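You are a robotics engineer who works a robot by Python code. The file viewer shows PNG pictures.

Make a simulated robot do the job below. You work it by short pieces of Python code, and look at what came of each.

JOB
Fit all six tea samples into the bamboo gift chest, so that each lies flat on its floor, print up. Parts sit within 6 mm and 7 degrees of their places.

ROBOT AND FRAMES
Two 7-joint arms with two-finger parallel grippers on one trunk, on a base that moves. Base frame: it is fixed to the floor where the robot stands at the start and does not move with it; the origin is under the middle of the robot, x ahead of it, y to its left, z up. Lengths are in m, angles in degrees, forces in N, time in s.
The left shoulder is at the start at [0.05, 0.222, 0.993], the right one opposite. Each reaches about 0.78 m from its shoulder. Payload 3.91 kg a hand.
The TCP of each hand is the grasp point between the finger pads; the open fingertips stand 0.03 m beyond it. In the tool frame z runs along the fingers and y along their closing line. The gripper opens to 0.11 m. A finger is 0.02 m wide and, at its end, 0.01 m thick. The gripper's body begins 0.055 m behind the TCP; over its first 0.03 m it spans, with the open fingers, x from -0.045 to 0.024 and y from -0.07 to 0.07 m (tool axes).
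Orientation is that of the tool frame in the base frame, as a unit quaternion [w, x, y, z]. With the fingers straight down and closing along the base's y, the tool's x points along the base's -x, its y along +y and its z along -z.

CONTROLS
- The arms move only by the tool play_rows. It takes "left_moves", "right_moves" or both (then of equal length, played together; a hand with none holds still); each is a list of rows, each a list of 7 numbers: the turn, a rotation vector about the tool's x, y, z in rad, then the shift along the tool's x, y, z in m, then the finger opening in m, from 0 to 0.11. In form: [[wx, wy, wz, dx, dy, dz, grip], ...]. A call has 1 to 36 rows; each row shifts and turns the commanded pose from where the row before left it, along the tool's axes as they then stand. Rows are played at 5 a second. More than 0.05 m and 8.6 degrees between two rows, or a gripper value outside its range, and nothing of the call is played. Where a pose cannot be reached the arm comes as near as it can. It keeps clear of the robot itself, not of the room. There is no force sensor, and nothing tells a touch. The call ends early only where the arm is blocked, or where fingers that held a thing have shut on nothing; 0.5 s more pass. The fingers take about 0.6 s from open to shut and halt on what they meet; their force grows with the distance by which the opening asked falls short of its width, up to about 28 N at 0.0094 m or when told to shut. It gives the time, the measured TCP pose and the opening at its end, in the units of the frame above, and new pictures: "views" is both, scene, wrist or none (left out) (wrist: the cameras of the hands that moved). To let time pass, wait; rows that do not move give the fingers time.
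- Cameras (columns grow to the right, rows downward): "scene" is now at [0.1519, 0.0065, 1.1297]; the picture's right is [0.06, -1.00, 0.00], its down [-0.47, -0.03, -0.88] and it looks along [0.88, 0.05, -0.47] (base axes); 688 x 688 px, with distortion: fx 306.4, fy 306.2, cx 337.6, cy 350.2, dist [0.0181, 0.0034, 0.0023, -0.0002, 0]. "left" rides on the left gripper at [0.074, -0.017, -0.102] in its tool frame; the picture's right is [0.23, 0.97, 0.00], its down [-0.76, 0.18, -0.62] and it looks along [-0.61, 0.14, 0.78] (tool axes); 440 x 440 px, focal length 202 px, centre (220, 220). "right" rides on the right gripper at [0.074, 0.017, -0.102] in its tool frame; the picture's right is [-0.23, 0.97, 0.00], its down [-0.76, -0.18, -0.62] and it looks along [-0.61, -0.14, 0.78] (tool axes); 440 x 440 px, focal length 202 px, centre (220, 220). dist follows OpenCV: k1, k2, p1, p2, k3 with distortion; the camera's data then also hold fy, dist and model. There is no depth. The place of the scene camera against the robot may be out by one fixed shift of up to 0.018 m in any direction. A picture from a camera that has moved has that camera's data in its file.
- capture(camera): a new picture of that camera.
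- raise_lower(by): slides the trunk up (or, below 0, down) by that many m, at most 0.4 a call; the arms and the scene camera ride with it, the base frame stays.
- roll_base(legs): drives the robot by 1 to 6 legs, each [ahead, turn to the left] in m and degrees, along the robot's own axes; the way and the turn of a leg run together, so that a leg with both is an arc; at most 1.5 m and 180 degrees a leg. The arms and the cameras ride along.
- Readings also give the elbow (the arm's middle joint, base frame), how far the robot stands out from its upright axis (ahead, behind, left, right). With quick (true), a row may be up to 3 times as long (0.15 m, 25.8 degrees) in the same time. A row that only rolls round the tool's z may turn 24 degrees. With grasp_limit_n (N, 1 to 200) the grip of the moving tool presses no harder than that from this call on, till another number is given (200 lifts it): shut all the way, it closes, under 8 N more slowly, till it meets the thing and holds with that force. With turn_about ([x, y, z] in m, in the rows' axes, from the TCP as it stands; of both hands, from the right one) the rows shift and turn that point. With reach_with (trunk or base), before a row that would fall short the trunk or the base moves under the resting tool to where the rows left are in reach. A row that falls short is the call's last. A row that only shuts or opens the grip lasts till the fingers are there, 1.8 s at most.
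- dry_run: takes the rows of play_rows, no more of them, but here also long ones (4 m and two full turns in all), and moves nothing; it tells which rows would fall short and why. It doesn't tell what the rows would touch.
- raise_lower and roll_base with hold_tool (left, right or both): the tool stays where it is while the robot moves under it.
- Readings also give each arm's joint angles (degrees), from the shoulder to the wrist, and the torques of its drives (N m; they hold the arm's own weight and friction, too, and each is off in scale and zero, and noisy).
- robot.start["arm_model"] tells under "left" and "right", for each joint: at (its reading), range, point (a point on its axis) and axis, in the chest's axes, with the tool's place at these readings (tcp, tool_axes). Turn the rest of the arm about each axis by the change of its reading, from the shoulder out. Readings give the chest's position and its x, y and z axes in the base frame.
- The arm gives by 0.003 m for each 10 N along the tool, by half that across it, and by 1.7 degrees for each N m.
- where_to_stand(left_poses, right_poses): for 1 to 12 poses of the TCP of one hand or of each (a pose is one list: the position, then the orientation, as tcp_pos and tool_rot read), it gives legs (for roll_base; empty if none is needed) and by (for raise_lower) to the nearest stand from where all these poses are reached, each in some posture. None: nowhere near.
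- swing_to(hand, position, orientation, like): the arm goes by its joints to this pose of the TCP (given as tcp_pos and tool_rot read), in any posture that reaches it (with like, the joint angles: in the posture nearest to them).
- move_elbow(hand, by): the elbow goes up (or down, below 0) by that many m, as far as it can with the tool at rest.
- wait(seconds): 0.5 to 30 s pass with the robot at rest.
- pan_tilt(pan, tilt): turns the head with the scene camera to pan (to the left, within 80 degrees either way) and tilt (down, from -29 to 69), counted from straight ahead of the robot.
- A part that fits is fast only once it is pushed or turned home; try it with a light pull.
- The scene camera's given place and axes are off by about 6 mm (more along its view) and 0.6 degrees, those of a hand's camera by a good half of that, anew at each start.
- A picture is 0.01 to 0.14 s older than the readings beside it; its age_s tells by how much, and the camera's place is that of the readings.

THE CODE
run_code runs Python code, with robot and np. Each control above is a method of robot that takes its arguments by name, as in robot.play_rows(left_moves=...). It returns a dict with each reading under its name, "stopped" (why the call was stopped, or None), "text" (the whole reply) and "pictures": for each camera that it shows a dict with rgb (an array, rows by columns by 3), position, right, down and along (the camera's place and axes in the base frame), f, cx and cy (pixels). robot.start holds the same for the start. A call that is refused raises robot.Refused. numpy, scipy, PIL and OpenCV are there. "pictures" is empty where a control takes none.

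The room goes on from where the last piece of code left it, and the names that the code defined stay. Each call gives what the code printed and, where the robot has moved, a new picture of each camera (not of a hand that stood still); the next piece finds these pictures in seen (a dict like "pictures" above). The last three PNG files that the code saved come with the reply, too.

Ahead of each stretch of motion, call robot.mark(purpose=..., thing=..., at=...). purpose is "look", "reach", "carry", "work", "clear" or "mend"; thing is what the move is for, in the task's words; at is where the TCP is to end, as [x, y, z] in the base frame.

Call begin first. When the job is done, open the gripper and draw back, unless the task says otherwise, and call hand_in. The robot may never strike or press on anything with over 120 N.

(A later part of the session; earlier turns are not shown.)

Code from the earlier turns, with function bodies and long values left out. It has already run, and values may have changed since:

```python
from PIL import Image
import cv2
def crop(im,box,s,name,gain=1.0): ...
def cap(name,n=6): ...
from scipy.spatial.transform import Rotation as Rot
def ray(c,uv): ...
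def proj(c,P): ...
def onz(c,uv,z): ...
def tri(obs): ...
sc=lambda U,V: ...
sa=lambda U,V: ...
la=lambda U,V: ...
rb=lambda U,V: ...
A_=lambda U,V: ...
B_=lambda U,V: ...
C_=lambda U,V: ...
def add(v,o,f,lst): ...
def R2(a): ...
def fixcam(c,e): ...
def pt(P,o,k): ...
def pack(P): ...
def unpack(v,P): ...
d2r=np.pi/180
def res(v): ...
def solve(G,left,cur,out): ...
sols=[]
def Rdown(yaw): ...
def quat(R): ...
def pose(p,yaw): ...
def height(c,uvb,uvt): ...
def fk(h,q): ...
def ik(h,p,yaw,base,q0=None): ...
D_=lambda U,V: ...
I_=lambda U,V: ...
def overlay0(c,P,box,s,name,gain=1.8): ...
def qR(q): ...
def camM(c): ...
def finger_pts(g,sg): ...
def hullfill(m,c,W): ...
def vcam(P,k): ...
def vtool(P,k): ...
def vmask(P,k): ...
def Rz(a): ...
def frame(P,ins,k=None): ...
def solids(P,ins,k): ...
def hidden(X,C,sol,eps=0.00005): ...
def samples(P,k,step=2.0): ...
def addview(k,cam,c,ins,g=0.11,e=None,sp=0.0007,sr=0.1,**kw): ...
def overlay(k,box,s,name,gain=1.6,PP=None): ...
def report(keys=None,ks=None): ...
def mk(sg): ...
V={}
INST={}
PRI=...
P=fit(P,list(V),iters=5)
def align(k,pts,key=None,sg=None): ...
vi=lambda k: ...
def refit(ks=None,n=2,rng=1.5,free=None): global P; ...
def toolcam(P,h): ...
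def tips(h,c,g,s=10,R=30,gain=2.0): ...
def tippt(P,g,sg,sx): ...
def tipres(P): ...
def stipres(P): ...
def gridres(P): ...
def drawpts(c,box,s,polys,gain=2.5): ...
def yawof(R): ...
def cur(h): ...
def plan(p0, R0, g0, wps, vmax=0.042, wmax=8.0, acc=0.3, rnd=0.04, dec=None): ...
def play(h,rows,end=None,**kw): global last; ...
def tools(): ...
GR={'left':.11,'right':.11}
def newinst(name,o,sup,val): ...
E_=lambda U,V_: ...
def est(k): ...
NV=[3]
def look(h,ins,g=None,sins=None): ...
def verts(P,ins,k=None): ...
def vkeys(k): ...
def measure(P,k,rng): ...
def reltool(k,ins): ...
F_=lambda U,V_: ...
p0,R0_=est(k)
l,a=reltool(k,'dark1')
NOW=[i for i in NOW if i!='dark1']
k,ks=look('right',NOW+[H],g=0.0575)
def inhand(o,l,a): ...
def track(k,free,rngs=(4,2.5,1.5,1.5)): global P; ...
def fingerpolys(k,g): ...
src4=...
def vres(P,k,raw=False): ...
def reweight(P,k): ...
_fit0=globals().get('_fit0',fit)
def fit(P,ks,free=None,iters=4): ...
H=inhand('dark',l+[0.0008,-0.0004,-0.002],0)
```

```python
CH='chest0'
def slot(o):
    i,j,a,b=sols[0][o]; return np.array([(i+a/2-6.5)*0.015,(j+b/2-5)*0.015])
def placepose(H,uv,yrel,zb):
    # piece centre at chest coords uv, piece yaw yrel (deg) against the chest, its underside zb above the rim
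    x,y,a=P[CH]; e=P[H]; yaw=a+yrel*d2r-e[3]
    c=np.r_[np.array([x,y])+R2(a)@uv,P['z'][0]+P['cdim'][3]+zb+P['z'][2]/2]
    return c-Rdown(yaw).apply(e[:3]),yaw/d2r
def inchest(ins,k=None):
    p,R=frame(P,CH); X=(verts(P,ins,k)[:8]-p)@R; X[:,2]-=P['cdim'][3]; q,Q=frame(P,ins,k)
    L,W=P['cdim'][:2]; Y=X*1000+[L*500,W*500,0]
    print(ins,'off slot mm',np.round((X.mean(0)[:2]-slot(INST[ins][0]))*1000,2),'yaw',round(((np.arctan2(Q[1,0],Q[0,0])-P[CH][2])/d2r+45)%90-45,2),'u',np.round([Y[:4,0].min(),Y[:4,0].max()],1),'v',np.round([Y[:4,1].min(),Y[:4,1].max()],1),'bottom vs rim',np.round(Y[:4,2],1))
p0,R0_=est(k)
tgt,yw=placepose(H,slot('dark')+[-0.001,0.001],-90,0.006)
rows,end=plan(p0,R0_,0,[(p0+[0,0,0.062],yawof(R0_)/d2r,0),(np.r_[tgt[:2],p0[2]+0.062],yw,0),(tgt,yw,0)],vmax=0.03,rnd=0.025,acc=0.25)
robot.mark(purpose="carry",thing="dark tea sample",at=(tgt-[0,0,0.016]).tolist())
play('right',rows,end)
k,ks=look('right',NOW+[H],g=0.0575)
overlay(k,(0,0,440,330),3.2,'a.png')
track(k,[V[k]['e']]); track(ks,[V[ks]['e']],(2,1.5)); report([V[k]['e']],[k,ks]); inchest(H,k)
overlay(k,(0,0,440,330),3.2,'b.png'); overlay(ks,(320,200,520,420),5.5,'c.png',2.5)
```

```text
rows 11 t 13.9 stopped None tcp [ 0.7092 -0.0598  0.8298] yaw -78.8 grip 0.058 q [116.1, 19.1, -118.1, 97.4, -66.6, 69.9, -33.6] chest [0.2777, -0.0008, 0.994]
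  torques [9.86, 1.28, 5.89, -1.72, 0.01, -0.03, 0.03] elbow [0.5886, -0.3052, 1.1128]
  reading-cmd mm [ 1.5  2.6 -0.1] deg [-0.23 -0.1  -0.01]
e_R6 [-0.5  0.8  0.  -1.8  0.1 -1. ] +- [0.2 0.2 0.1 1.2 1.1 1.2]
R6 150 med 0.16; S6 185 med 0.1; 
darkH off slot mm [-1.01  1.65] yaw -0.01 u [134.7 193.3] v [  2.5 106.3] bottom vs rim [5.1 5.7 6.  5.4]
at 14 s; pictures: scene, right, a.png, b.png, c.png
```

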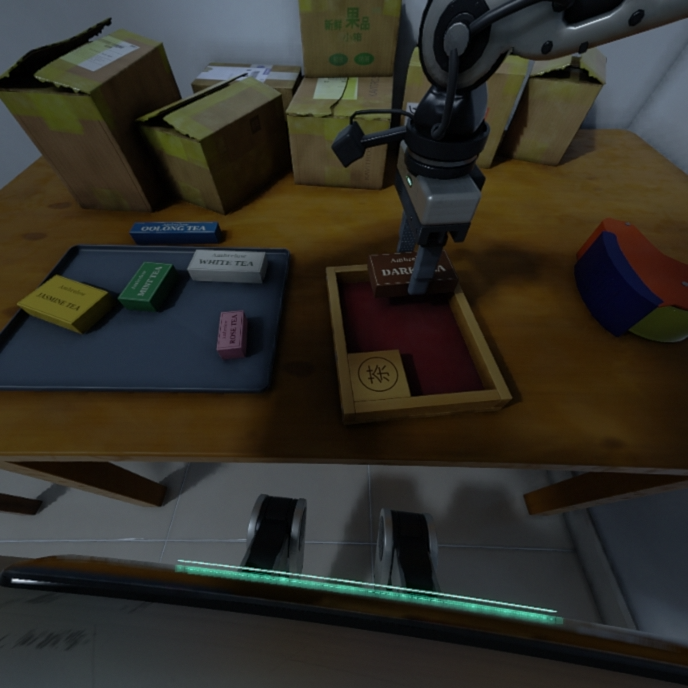

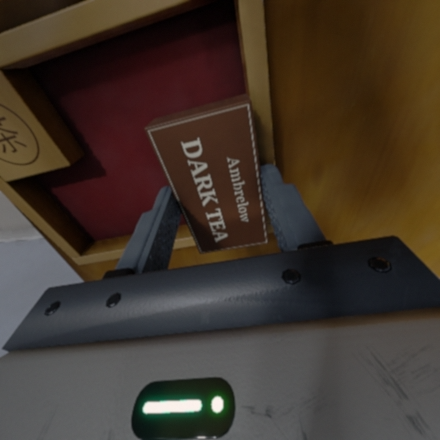

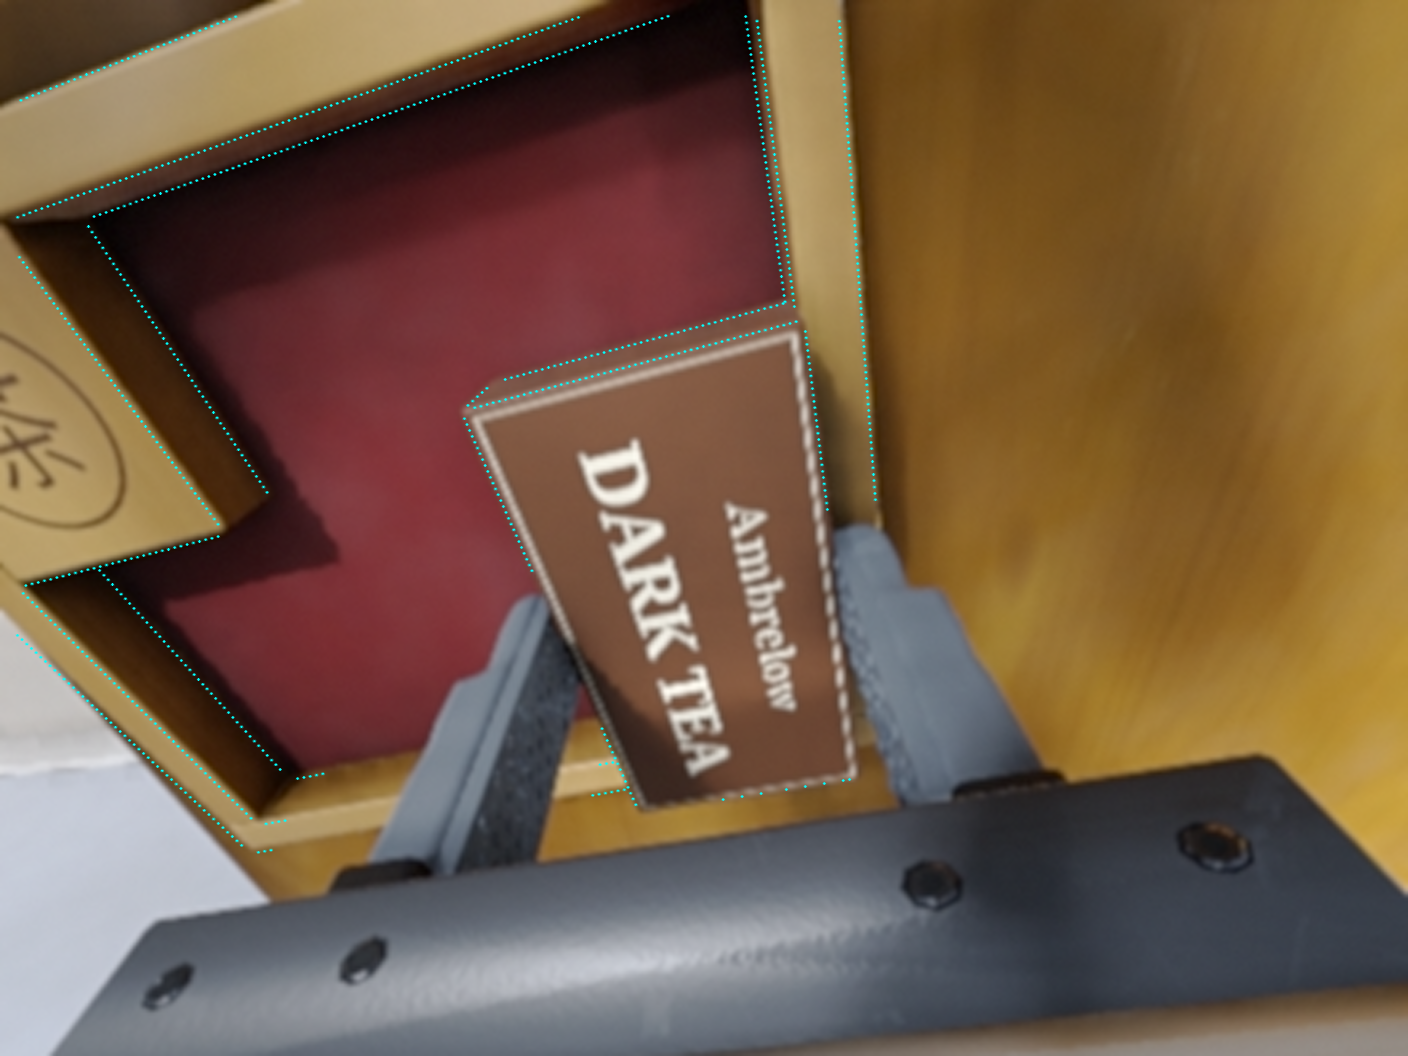

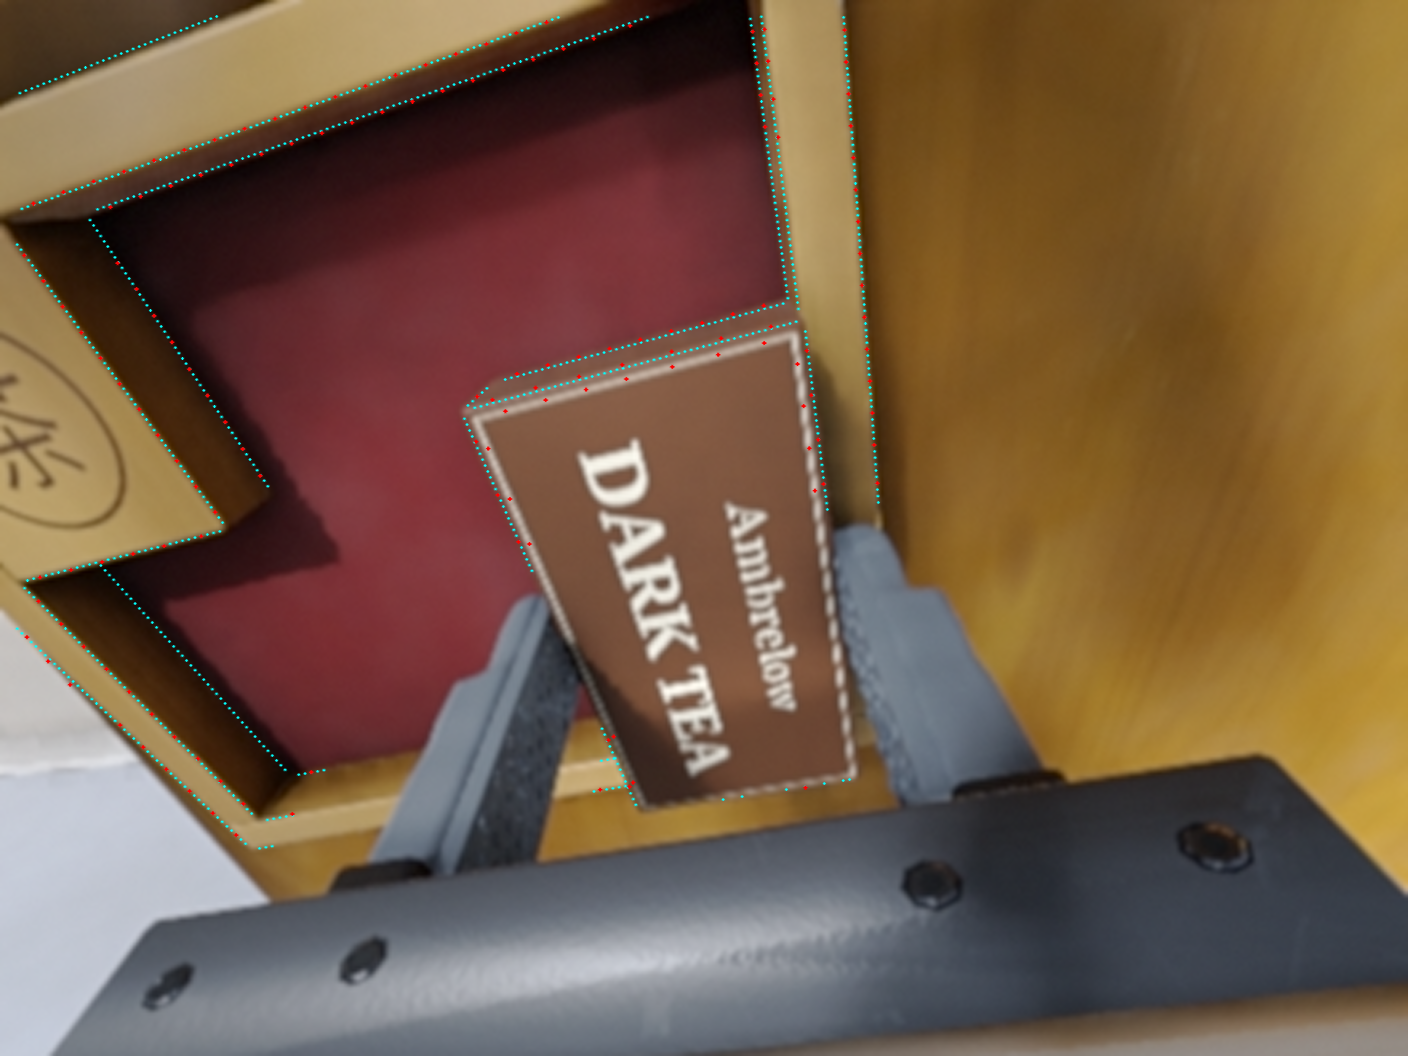

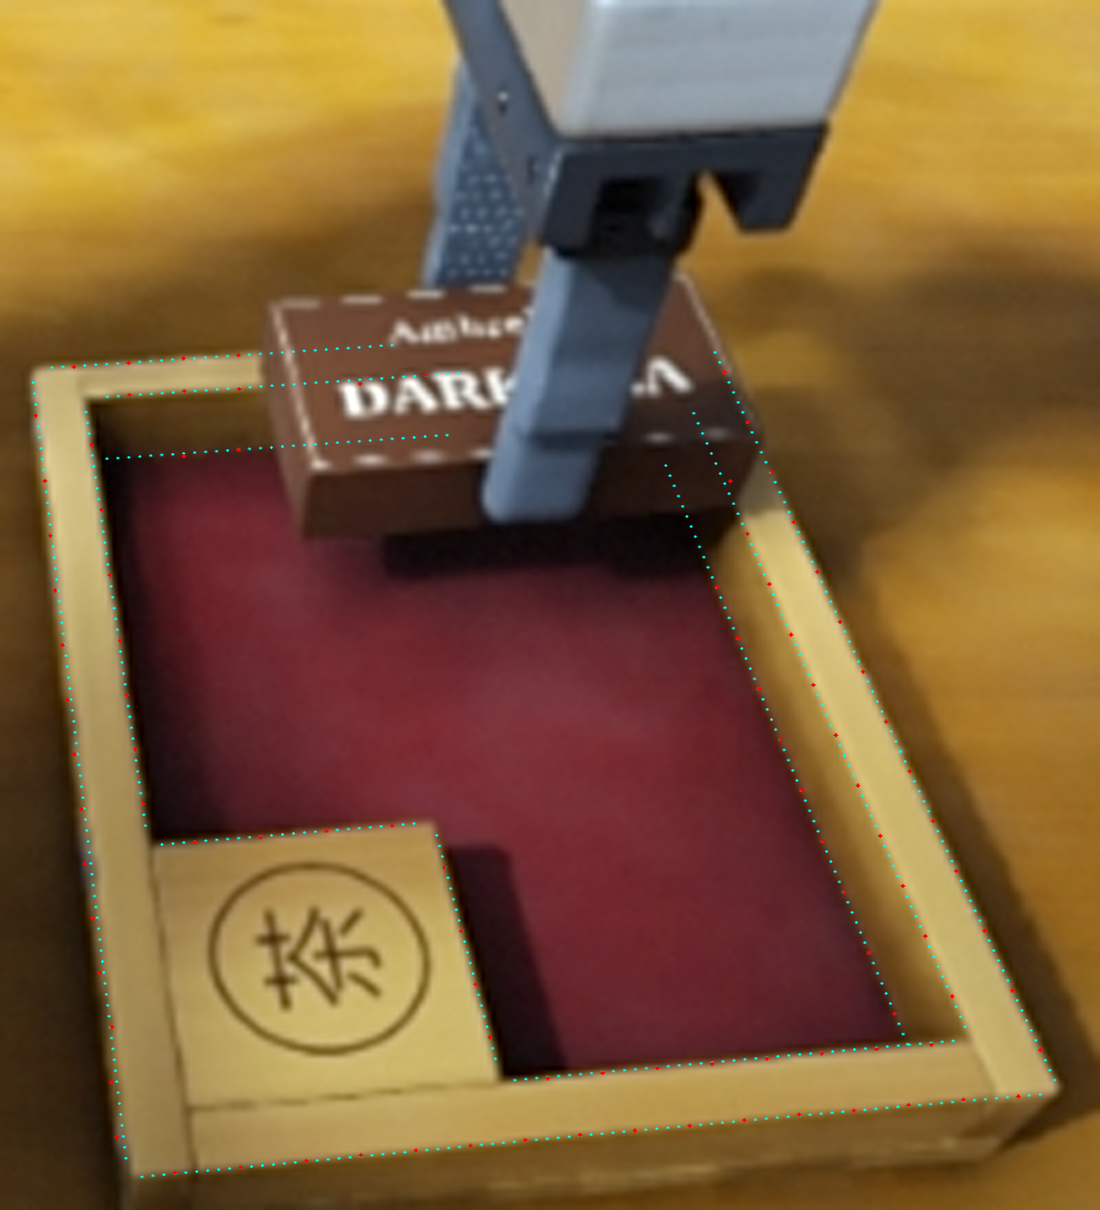

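```python
_vtool0=vtool
def vtool(P,k): return _vtool0(P,V[k].get('hv',k))
def vkeys(k):
    v=V[k]; s={v['cam'],v['e'],'z','cdim','tip','grid'}
    if 'hv' in v: s.add(V[v['hv']]['e'])
    for i in v['M']: s|={i,'d_'+INST[i][0],'i_'+INST[i][0]}
    return s
def look(h,ins,g=None):
    NV[0]+=1; k=h[0].upper()+str(NV[0]); ks='S'+str(NV[0])
    addview(k,h,cap(h),ins,g=g or GR[h],sep=3.2 if h=='right' else 2.6)
    addview(ks,'scene',cap('scene'),ins,tools=tools(),w=0.4,hv=k)
    return k,ks
V[ks]['hv']=k; V[ks]['ins'].append(H)
for a in('S3','S4','S5','S6'): V[a]['w']=0.4
for i in range(2):
    for a in V: measure(P,a,2.5 if a==k else 1.5)
    P=fit(P,list(V),iters=5)
report(['scene','right','left','z','cdim','chest0','d_dark','grid','tip',H,'e_R6'],[k,ks]); inchest(H,k); reltool(k,H)
def edgeres(k):
    c=vcam(P,k)
    for ins,(a,b,t,uv,n,w) in V[k]['M'].items():
        X=verts(P,ins,k); e=((proj(c,X[a]+t[:,None]*(X[b]-X[a]))-uv)*n).sum(1)
        print(k,ins,{(int(i),int(j)):(int(((a==i)&(b==j)).sum()),round(float(np.median(e[(a==i)&(b==j)])),2)) for i,j in sorted(set(zip(a,b)))})
edgeres(k); edgeres(ks)
overlay(k,(0,0,290,280),4.5,'b.png')
```

```text
scene [  1.6  12.6   3.6   5.9  -7.1 -15.5] +- [0.7 1.  1.2 1.3 1.4 1.4]
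right [ 0.9 -0.3  6.7 -1.5 -1.2  1.1] +- [0.3 0.8 1.  1.5 1.4 1.3]
left [ 1.1  3.5 -3.4  3.3 -0.1  0.6] +- [0.4 0.8 1.1 2.1 1.9 1.6]
z [751.3   4.2  20.7] +- [1.3 0.5 0.3]
cdim [195.2 150.7  12.1  31.4  10.3  59.3  59.8] +- [0.3 0.2 0.1 0.5 0.6 0.2 0.2]
chest0 [638.6 -55.6 198.2] +- [0.4 0.4 1.4]
d_dark [103.9  58.6] +- [0.4 0.2]
grid [15.   1.3] +- [0.1 0.4]
tip [29.3  9.7  0.   1.9] +- [1.2 0.1 0.4 0.4]
darkH [-1.4 -0.2 30.9  3.   5.9  2.8] +- [0.4 0.1 1.3 2.1 8.8 4.6]
e_R6 [-0.3  0.8 -0.1 -1.   0.1 -0.8] +- [0.4 0.4 0.4 1.4 1.3 1.4]
R6 159 med 0.15; S6 191 med 0.12; 
darkH off slot mm [-1.04  1.71] yaw 0.0 u [134.8 193.4] v [  2.6 106.5] bottom vs rim [5.2 5.3 5.7 5.6]
darkH in tool mm [-1.4 -0.2 30.9] yaw 0.17 grip depth 8.7
R6 chest0 {(0, 1): (1, -0.04), (1, 2): (15, -0.07), (2, 3): (6, -1.65), (3, 0): (8, 0.09), (4, 5): (1, -0.39), (5, 6): (5, 0.23), (6, 7): (18, 0.08), (7, 8): (11, 0.03), (8, 9): (6, -0.07), (9, 4): (10, -0.07), (10, 11): (1, 0.1), (11, 12): (5, -0.06), (12, 13): (18, -0.64), (13, 14): (9, 0.11)}
R6 darkH {(0, 4): (1, -0.1), (3, 0): (9, 0.58), (3, 7): (1, -0.54), (4, 5): (5, -0.26), (5, 6): (2, 0.85), (6, 7): (4, -0.06), (7, 4): (7, 0.96), (8, 9): (5, 0.05), (10, 11): (4, 0.03), (11, 8): (7, 0.06)}
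S6 chest0 {(0, 1): (12, 0.04), (1, 2): (4, -0.02), (2, 3): (14, 0.6), (3, 0): (16, -0.06), (4, 5): (10, 0.01), (5, 6): (3, -0.0), (6, 7): (7, -0.19), (7, 8): (4, -0.02), (8, 9): (4, 0.08), (9, 4): (8, 0.17), (10, 11): (9, 0.14), (11, 12): (2, -0.2)}
S6 yellow0 {(0, 1): (4, -0.1), (0, 4): (1, 0.08), (1, 2): (3, 0.13), (1, 5): (1, 0.48), (4, 5): (2, 0.13), (5, 6): (3, -0.02), (6, 7): (3, -0.02), (7, 4): (3, -0.09)}
S6 green0 {(0, 4): (1, -0.03), (1, 5): (1, -0.15), (3, 0): (2, 0.26), (3, 7): (1, 0.56), (4, 5): (2, -0.05), (5, 6): (1, 0.16), (6, 7): (3, -0.18), (7, 4): (2, -0.04)}
S6 white0 {(0, 1): (6, -0.01), (0, 4): (1, 0.38), (1, 2): (1, -0.03), (1, 5): (1, -0.3), (4, 5): (5, 0.14), (5, 6): (1, -0.02), (6, 7): (4, 0.02), (7, 4): (1, -0.0)}
S6 blue0 {(0, 1): (6, 0.74), (0, 4): (1, 0.91), (1, 5): (1, -0.1), (2, 6): (1, -0.17), (4, 5): (5, 0.23), (5, 6): (1, 0.14), (6, 7): (5, 0.37), (7, 4): (1, 0.08)}
S6 pink0 {(0, 1): (3, -0.04), (0, 4): (1, -0.66), (1, 5): (1, -0.19), (3, 0): (2, -0.42), (3, 7): (1, 0.09), (4, 5): (1, -0.17), (5, 6): (1, -0.01), (6, 7): (2, -0.07), (7, 4): (1, 0.14)}
S6 darkH {(0, 1): (4, -1.12), (1, 5): (1, -1.52), (3, 0): (2, 0.13), (3, 7): (1, -0.4), (5, 6): (1, 0.11), (6, 7): (1, 0.96), (7, 4): (1, -0.11)}
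at 14 s; pictures: b.png
```

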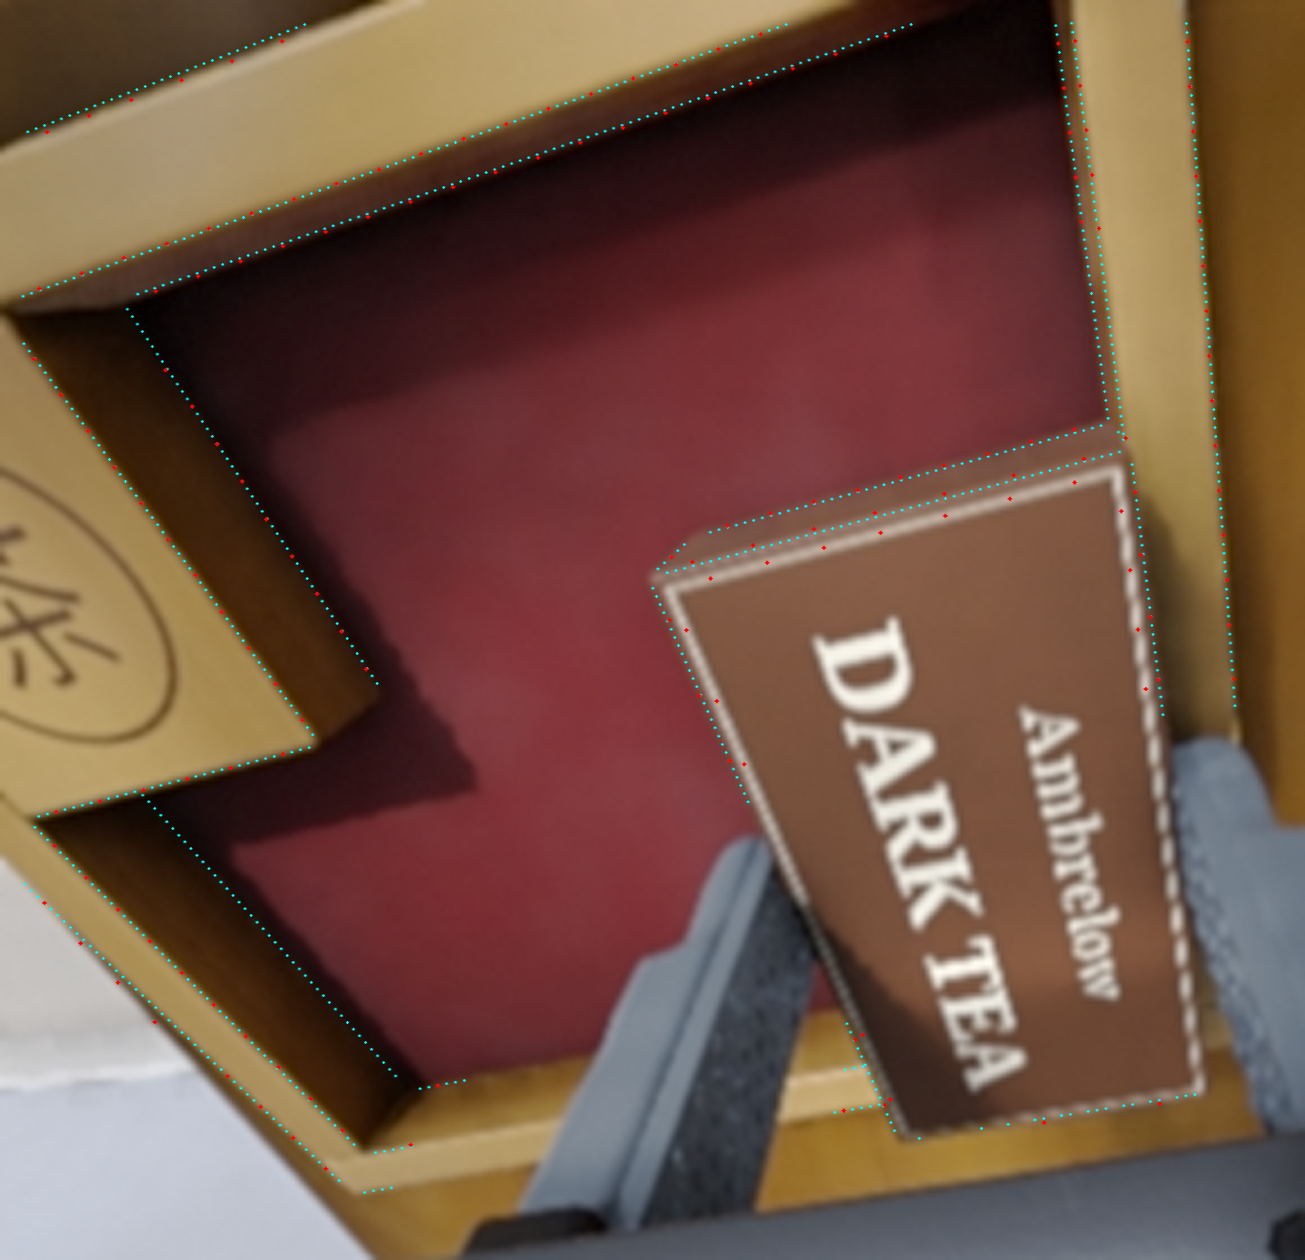

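```python
def insert(h,H,k,uv_in,uv_end,yrel,tipgap=0.001):
    p0,R0_=est(k); zb=-(P[H][2]+P['z'][2]/2-P['tip'][0]-tipgap)
    W=[placepose(H,uv_in,yrel,0.0025),placepose(H,uv_in,yrel,-0.001),placepose(H,uv_in,yrel,-0.0055),placepose(H,(uv_in+uv_end)/2,yrel,zb+0.0015),placepose(H,uv_end,yrel,zb)]
    rows=[];p,R=p0,R0_; y0=yawof(R0_)
    for q,y in W:
        Rn=Rot.from_euler('z',y*d2r-y0)*R0_; q=q+Rdown(y*d2r).apply(P[H][:3])-Rn.apply(P[H][:3])
        rows.append([*map(float,(R.inv()*Rn).as_rotvec()),*map(float,R.inv().apply(q-p)),0.0]); p,R=q,Rn
    play(h,rows,(p,R))
insert('right',H,k,slot('dark')+[-0.001,0.0013],slot('dark')+[0.0005,-0.0005],-90)
k,ks=look('right',NOW+[H],g=0.0575)
track(k,[V[k]['e']]); track(ks,[V[ks]['e']],(2,1.5)); report([V[k]['e']],[k,ks]); inchest(H,k); edgeres(k)
overlay(k,(0,0,330,300),4,'b.png'); crop(V[ks]['c']['rgb'],(320,230,490,340),8,'c.png',2.5)
```

```text
rows 5 t 15.3 stopped None tcp [ 0.7112 -0.0616  0.8125] yaw -78.8 grip 0.058 q [114.3, 18.9, -119.1, 97.3, -68.3, 68.2, -33.3] chest [0.2777, -0.0009, 0.994]
  torques [9.24, 1.37, 5.74, -1.61, -0.06, -0.15, -0.04] elbow [0.5935, -0.3074, 1.1031]
  reading-cmd mm [ 1.6  1.6 -0.5] deg [ 0.13 -0.05  0.01]
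e_R7 [-0.1  1.1  0.  -1.6 -0.8 -0. ] +- [0.2 0.2 0.1 1.2 1.1 1.2]
R7 146 med 0.18; S7 189 med 0.1; 
darkH off slot mm [ 0.76 -0.22] yaw -0.0 u [136.6 195.2] v [  0.6 104.6] bottom vs rim [-11.1 -11.  -10.7 -10.8]
R7 chest0 {(1, 2): (15, -0.1), (3, 0): (6, -0.05), (4, 5): (2, -0.24), (5, 6): (8, 0.25), (6, 7): (13, 0.03), (7, 8): (7, 0.08), (8, 9): (4, -0.15), (9, 4): (8, -0.04), (10, 11): (1, 0.15), (11, 12): (8, -0.1), (12, 13): (17, -0.71), (13, 14): (9, 0.47), (15, 10): (4, -0.25)}
R7 darkH {(0, 4): (1, -0.51), (3, 0): (9, 0.44), (3, 7): (1, -0.11), (4, 5): (5, -0.02), (5, 6): (1, 1.18), (6, 7): (4, -0.42), (7, 4): (7, 1.1), (8, 9): (5, 0.04), (10, 11): (4, 0.03), (11, 8): (7, 0.1)}
at 15 s; pictures: scene, right, b.png, c.png
```

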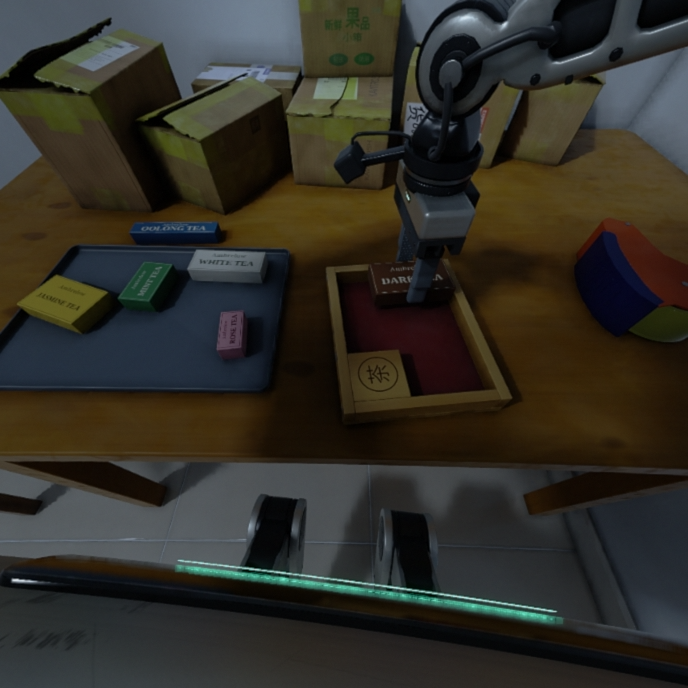

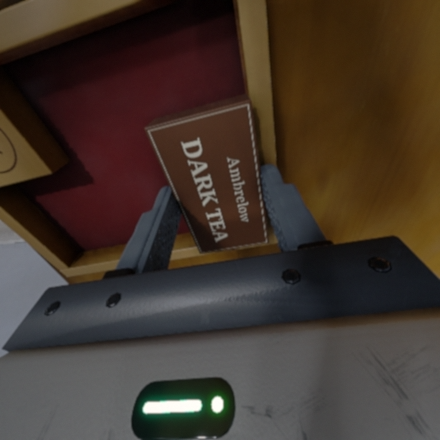

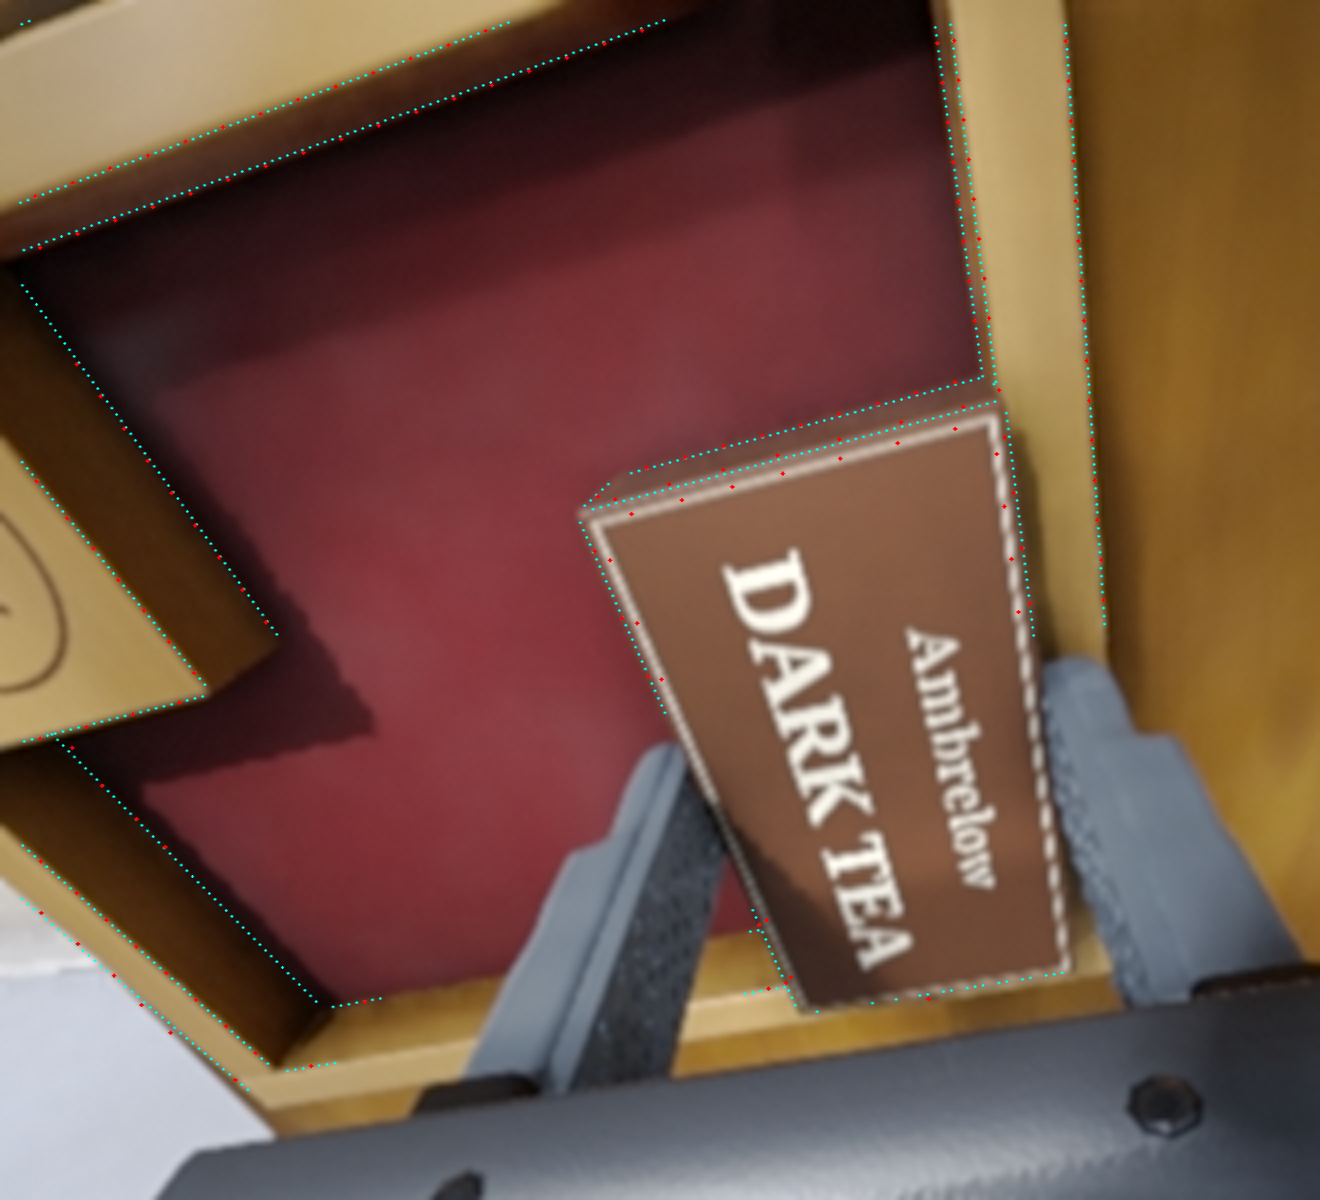

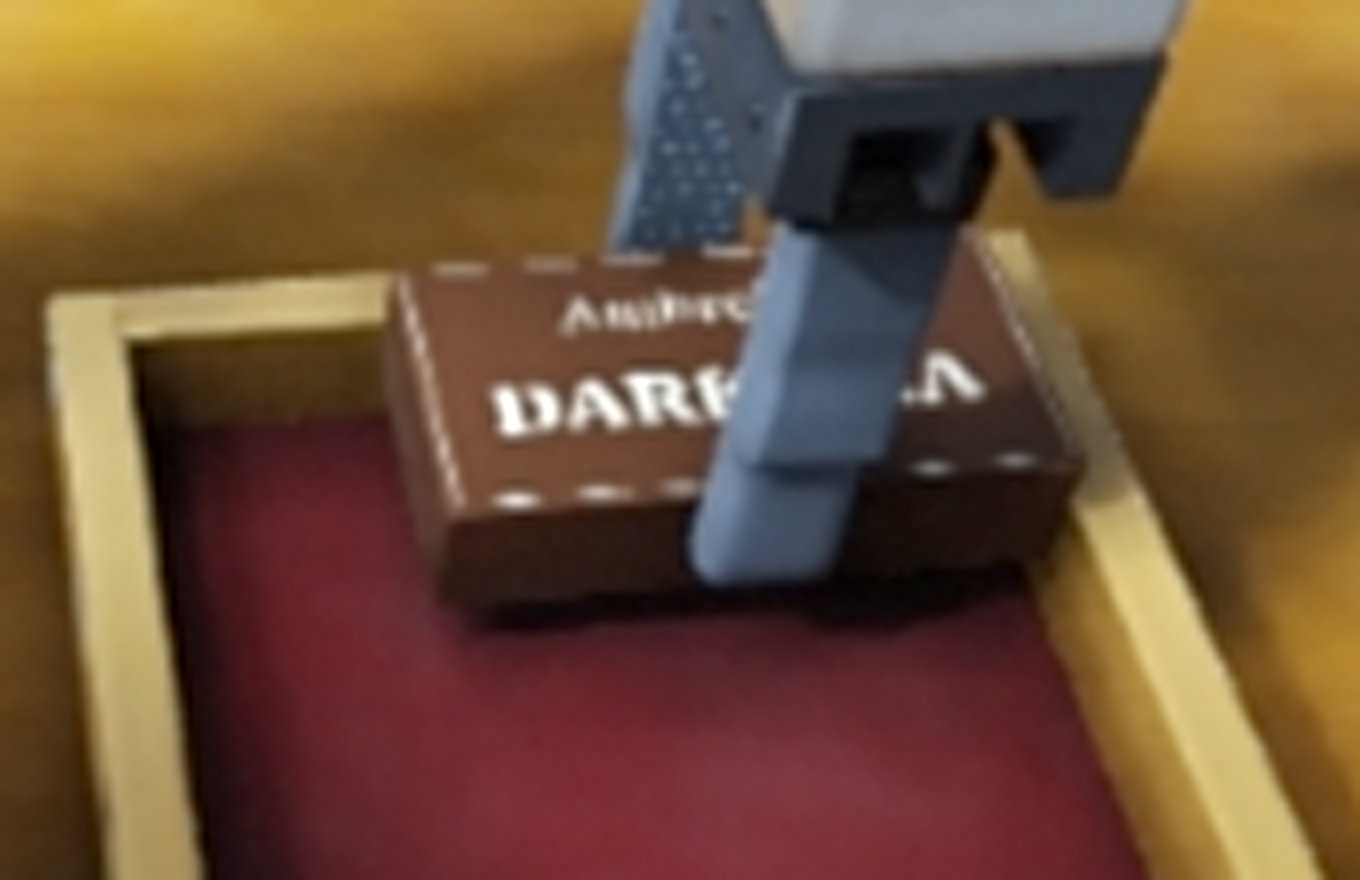

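```python
def release(h,H,k,g):
    o=INST[H][0]; q,Q=frame(P,H,k); I=o+'C'
    newinst(I,o,'chest',[q[0],q[1],np.arctan2(Q[1,0],Q[0,0])])
    robot.mark(purpose="clear",thing=LABEL[o],at=cur(h)[0].tolist())
    play(h,[[0,0,0,0,0,0,g]]); NOW.append(I); return I
LABEL={'dark':'dark tea sample','blue':'oolong tea sample','yellow':'jasmine tea sample','white':'white tea sample','pink':'rose tea sample','green':'mint tea sample'}
I=release('right',H,k,0.066)
k,ks=look('right',NOW)
track(k,[V[k]['e'],I]); track(ks,[V[ks]['e']],(2,1.5)); report([V[k]['e']],[k,ks]); inchest(I); edgeres(k)
overlay(k,(0,0,330,300),4,'b.png'); crop(V[ks]['c']['rgb'],(320,230,490,340),8,'c.png',2.5)
```

```text
rows 1 t 15.9 stopped None tcp [ 0.7113 -0.0617  0.8124] yaw -78.88 grip 0.0659 q [114.3, 19.0, -119.1, 97.3, -68.3, 68.2, -33.4] chest [0.2777, -0.0008, 0.994]
  torques [9.25, 0.47, 5.72, -1.53, 0.05, 0.03, 0.01] elbow [0.5935, -0.3074, 1.1031]
e_R8 [-0.3  1.2  0.2 -1.4 -0.4  0.9] +- [0.2 0.2 0.1 1.2 1.1 1.1]
R8 138 med 0.21; S8 191 med 0.1; 
darkC off slot mm [ 0.92 -0.22] yaw 0.07 u [136.7 195.4] v [  0.6 104.6] bottom vs rim [-21.2 -21.2 -21.2 -21.2]
R8 chest0 {(1, 2): (15, -0.21), (3, 0): (6, -0.01), (4, 5): (2, -0.26), (5, 6): (19, 0.18), (6, 7): (12, 0.05), (7, 8): (7, 0.13), (8, 9): (4, -0.06), (9, 4): (8, -0.02), (10, 11): (2, 0.11), (11, 12): (8, -0.1), (12, 13): (17, -0.71), (13, 14): (9, 0.45), (15, 10): (1, -1.16)}
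R8 darkC {(0, 4): (1, -0.83), (3, 0): (1, 0.46), (4, 5): (6, 0.06), (7, 4): (7, 0.61), (8, 9): (6, 0.04), (11, 8): (7, -0.29)}
at 16 s; pictures: scene, right, b.png, c.png
```

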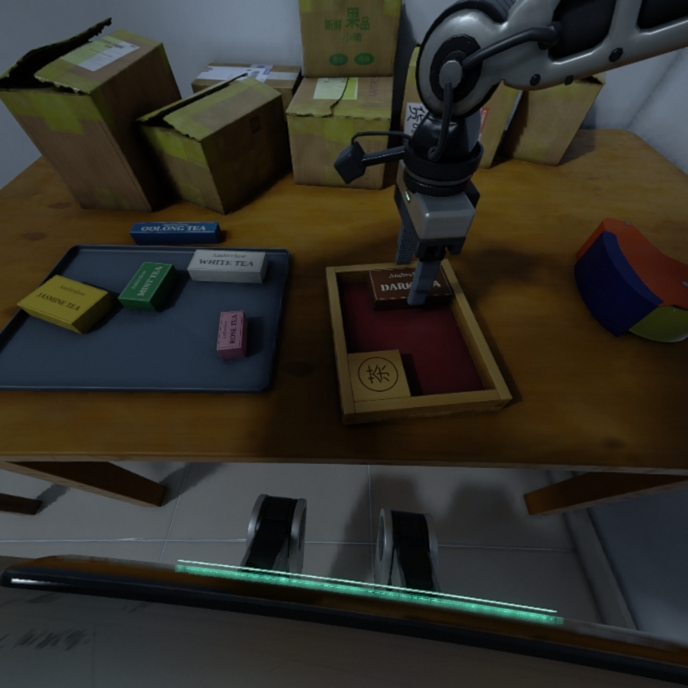

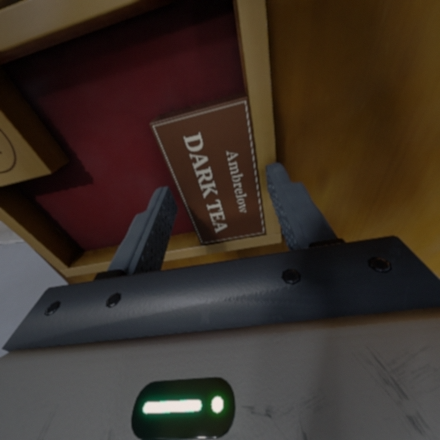

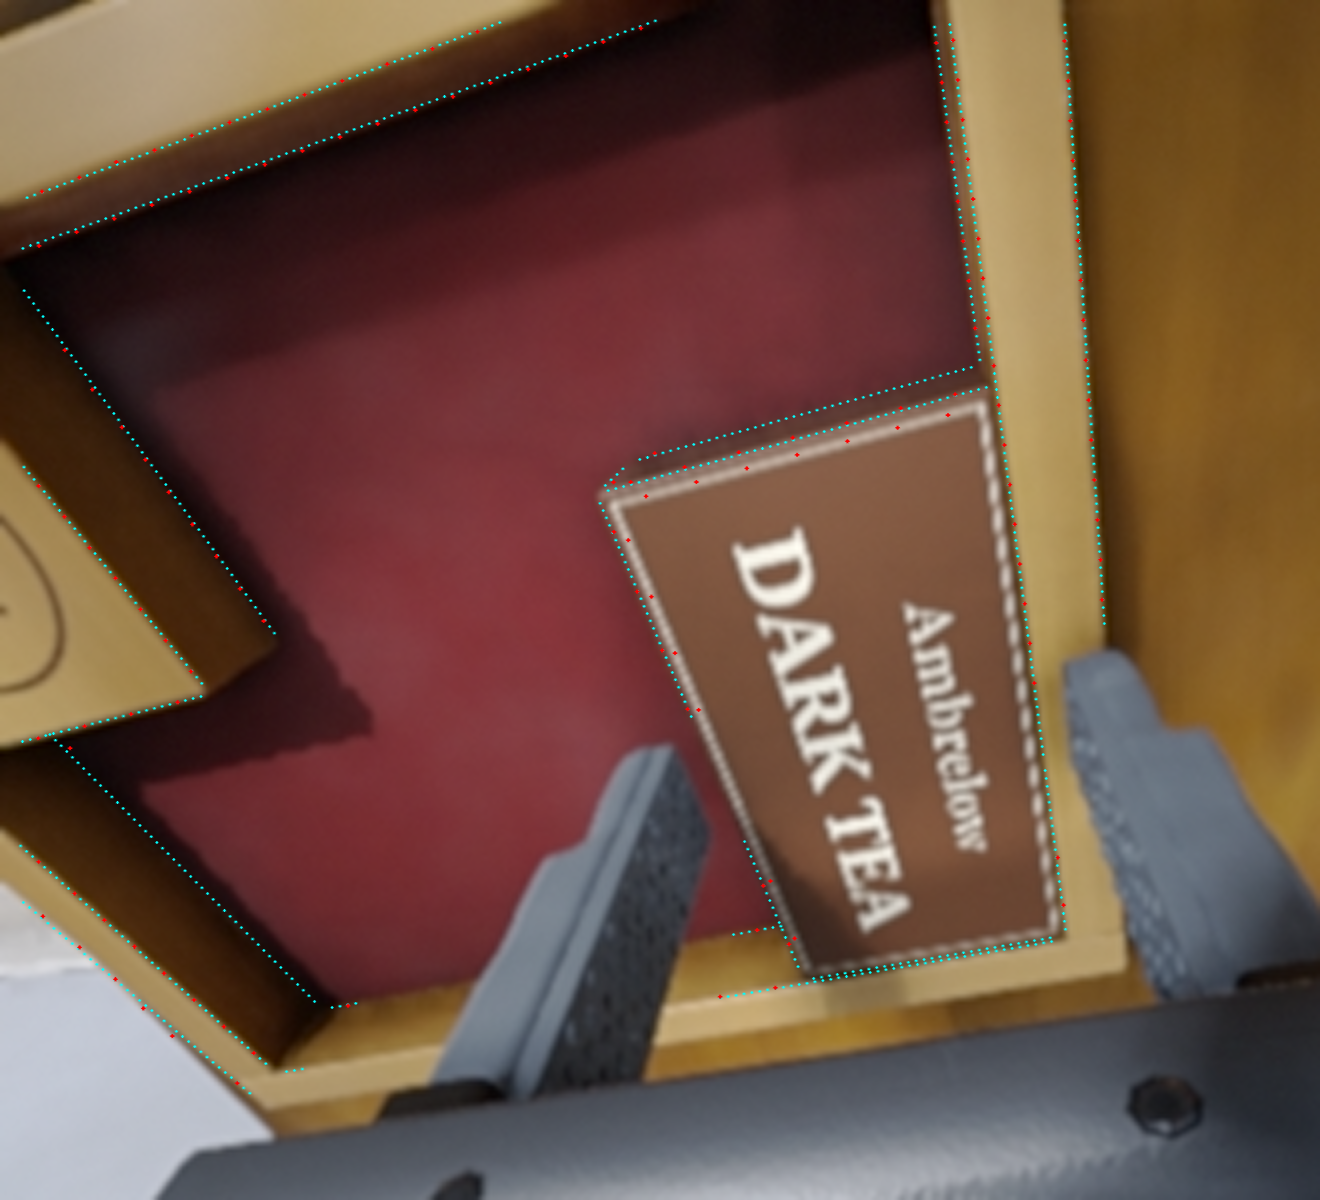

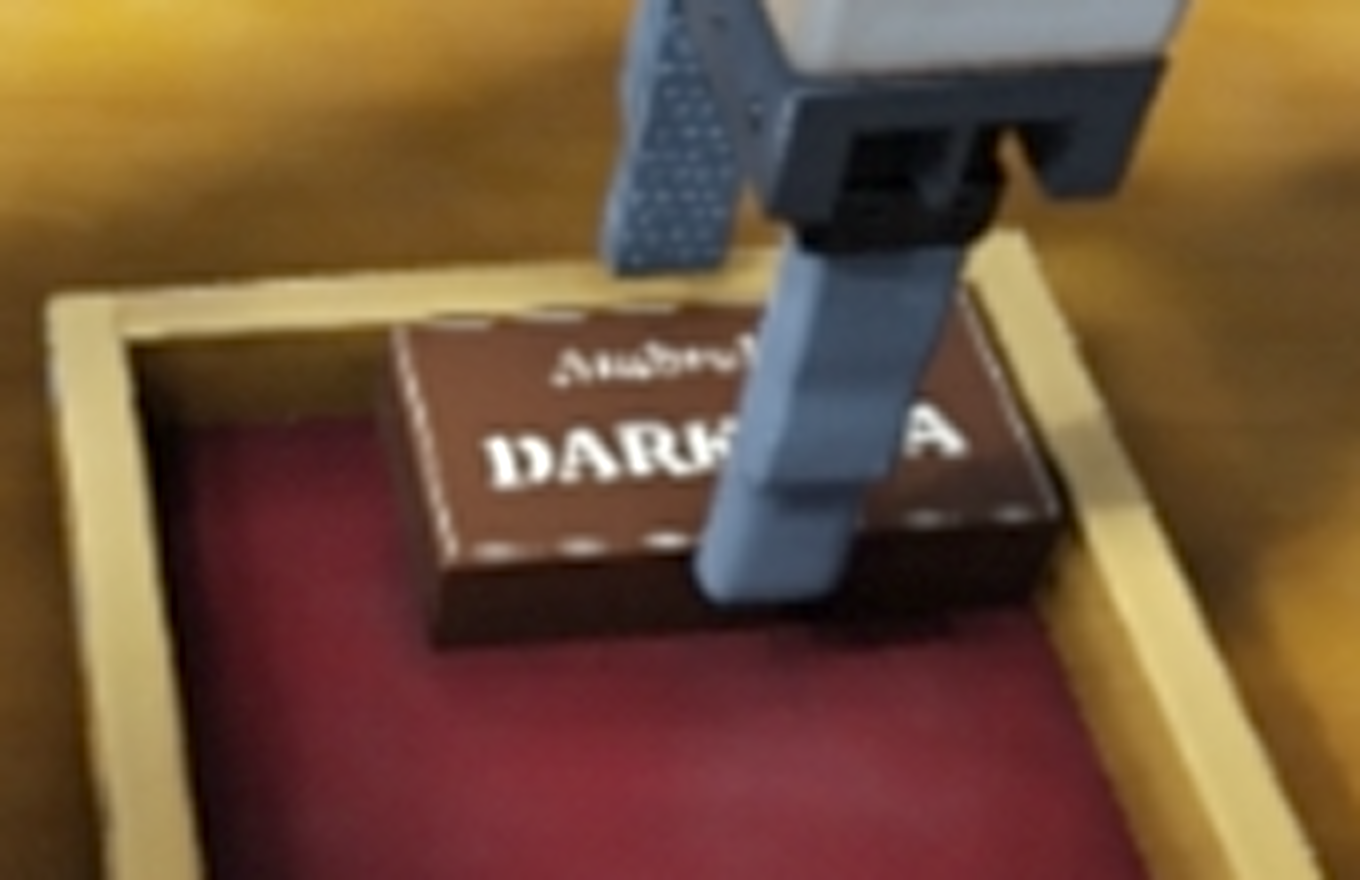

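```python
p0,R0_=est(k); y0=yawof(R0_)/d2r
park=np.array([0.66,-0.36,0.97])
rows,end=plan(p0,R0_,0.066,[(p0+[0,-0.005,0.11],y0,0.066),(park,y0,0.066)],rnd=0.07)
dr=robot.dry_run(right_moves=rows)['text']; print(dr)
if 'every row' in dr:
    robot.mark(purpose="clear",thing="dark tea sample",at=park.tolist()); play('right',rows,end)
NV[0]+=1; ks='S'+str(NV[0]); addview(ks,'scene',cap('scene'),NOW,tools=tools(),w=0.5)
track(ks,[V[ks]['e']],(2,1.5)); refit(n=1); report(['left','z','cdim','chest0','blue0'],[ks]); inchest('darkC')
cs,cl=vcam(P,ks),vcam(P,'L2')
def rect(c,z,x0,x1,y0,y1,res=0.0003,gain=2.0):
    X,Y=np.meshgrid(np.arange(x1,x0,-res),np.arange(y1,y0,-res),indexing='ij')
    uv=proj(c,np.stack([X.ravel(),Y.ravel(),np.full(X.size,z)],1)).reshape(*X.shape,2).astype(np.float32)-.5
    im=cv2.remap(c['rgb'].astype(np.float32),uv[...,0],uv[...,1],cv2.INTER_CUBIC)
    return (255*(np.clip(im*gain,0,255)/255)**0.8).astype(np.uint8)
Image.fromarray(np.vstack([rect(c,0.7613,0.73,0.84,0.08,0.48) for c in (cs,cl,vcam(P,'S1'))])).save('a.png')
```

```text
every row is in reach
rows 12 t 18.8 stopped None tcp [ 0.6611 -0.3605  0.9676] yaw -78.72 grip 0.0659 q [139.5, 68.0, -119.2, 102.4, -69.0, 103.3, -69.4] chest [0.2777, -0.0008, 0.9939]
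  torques [6.15, -8.73, 5.83, -1.04, 0.0, 0.06, 0.06] elbow [0.4154, -0.4922, 1.0861]
  reading-cmd mm [ 1.1 -0.5 -2.4] deg [0.32 0.03 0.13]
left [ 1.   3.5 -3.4  3.2  0.5  1. ] +- [0.4 0.8 1.1 2.1 1.8 1.5]
z [751.    4.2  20.7] +- [1.3 0.5 0.2]
cdim [195.4 150.7  12.1  31.5  10.2  59.2  60. ] +- [0.3 0.2 0.  0.5 0.5 0.1 0.1]
chest0 [638.7 -55.2 198. ] +- [0.3 0.4 1.4]
blue0 [  811.2   308.3 -1450.6] +- [0.9 0.9 6.8]
S9 209 med 0.11; 
darkC off slot mm [ 0.88 -0.09] yaw 0.03 u [136.7 195.4] v [  0.7 104.8] bottom vs rim [-21.3 -21.3 -21.3 -21.3]
at 19 s; pictures: scene, right, a.png
```

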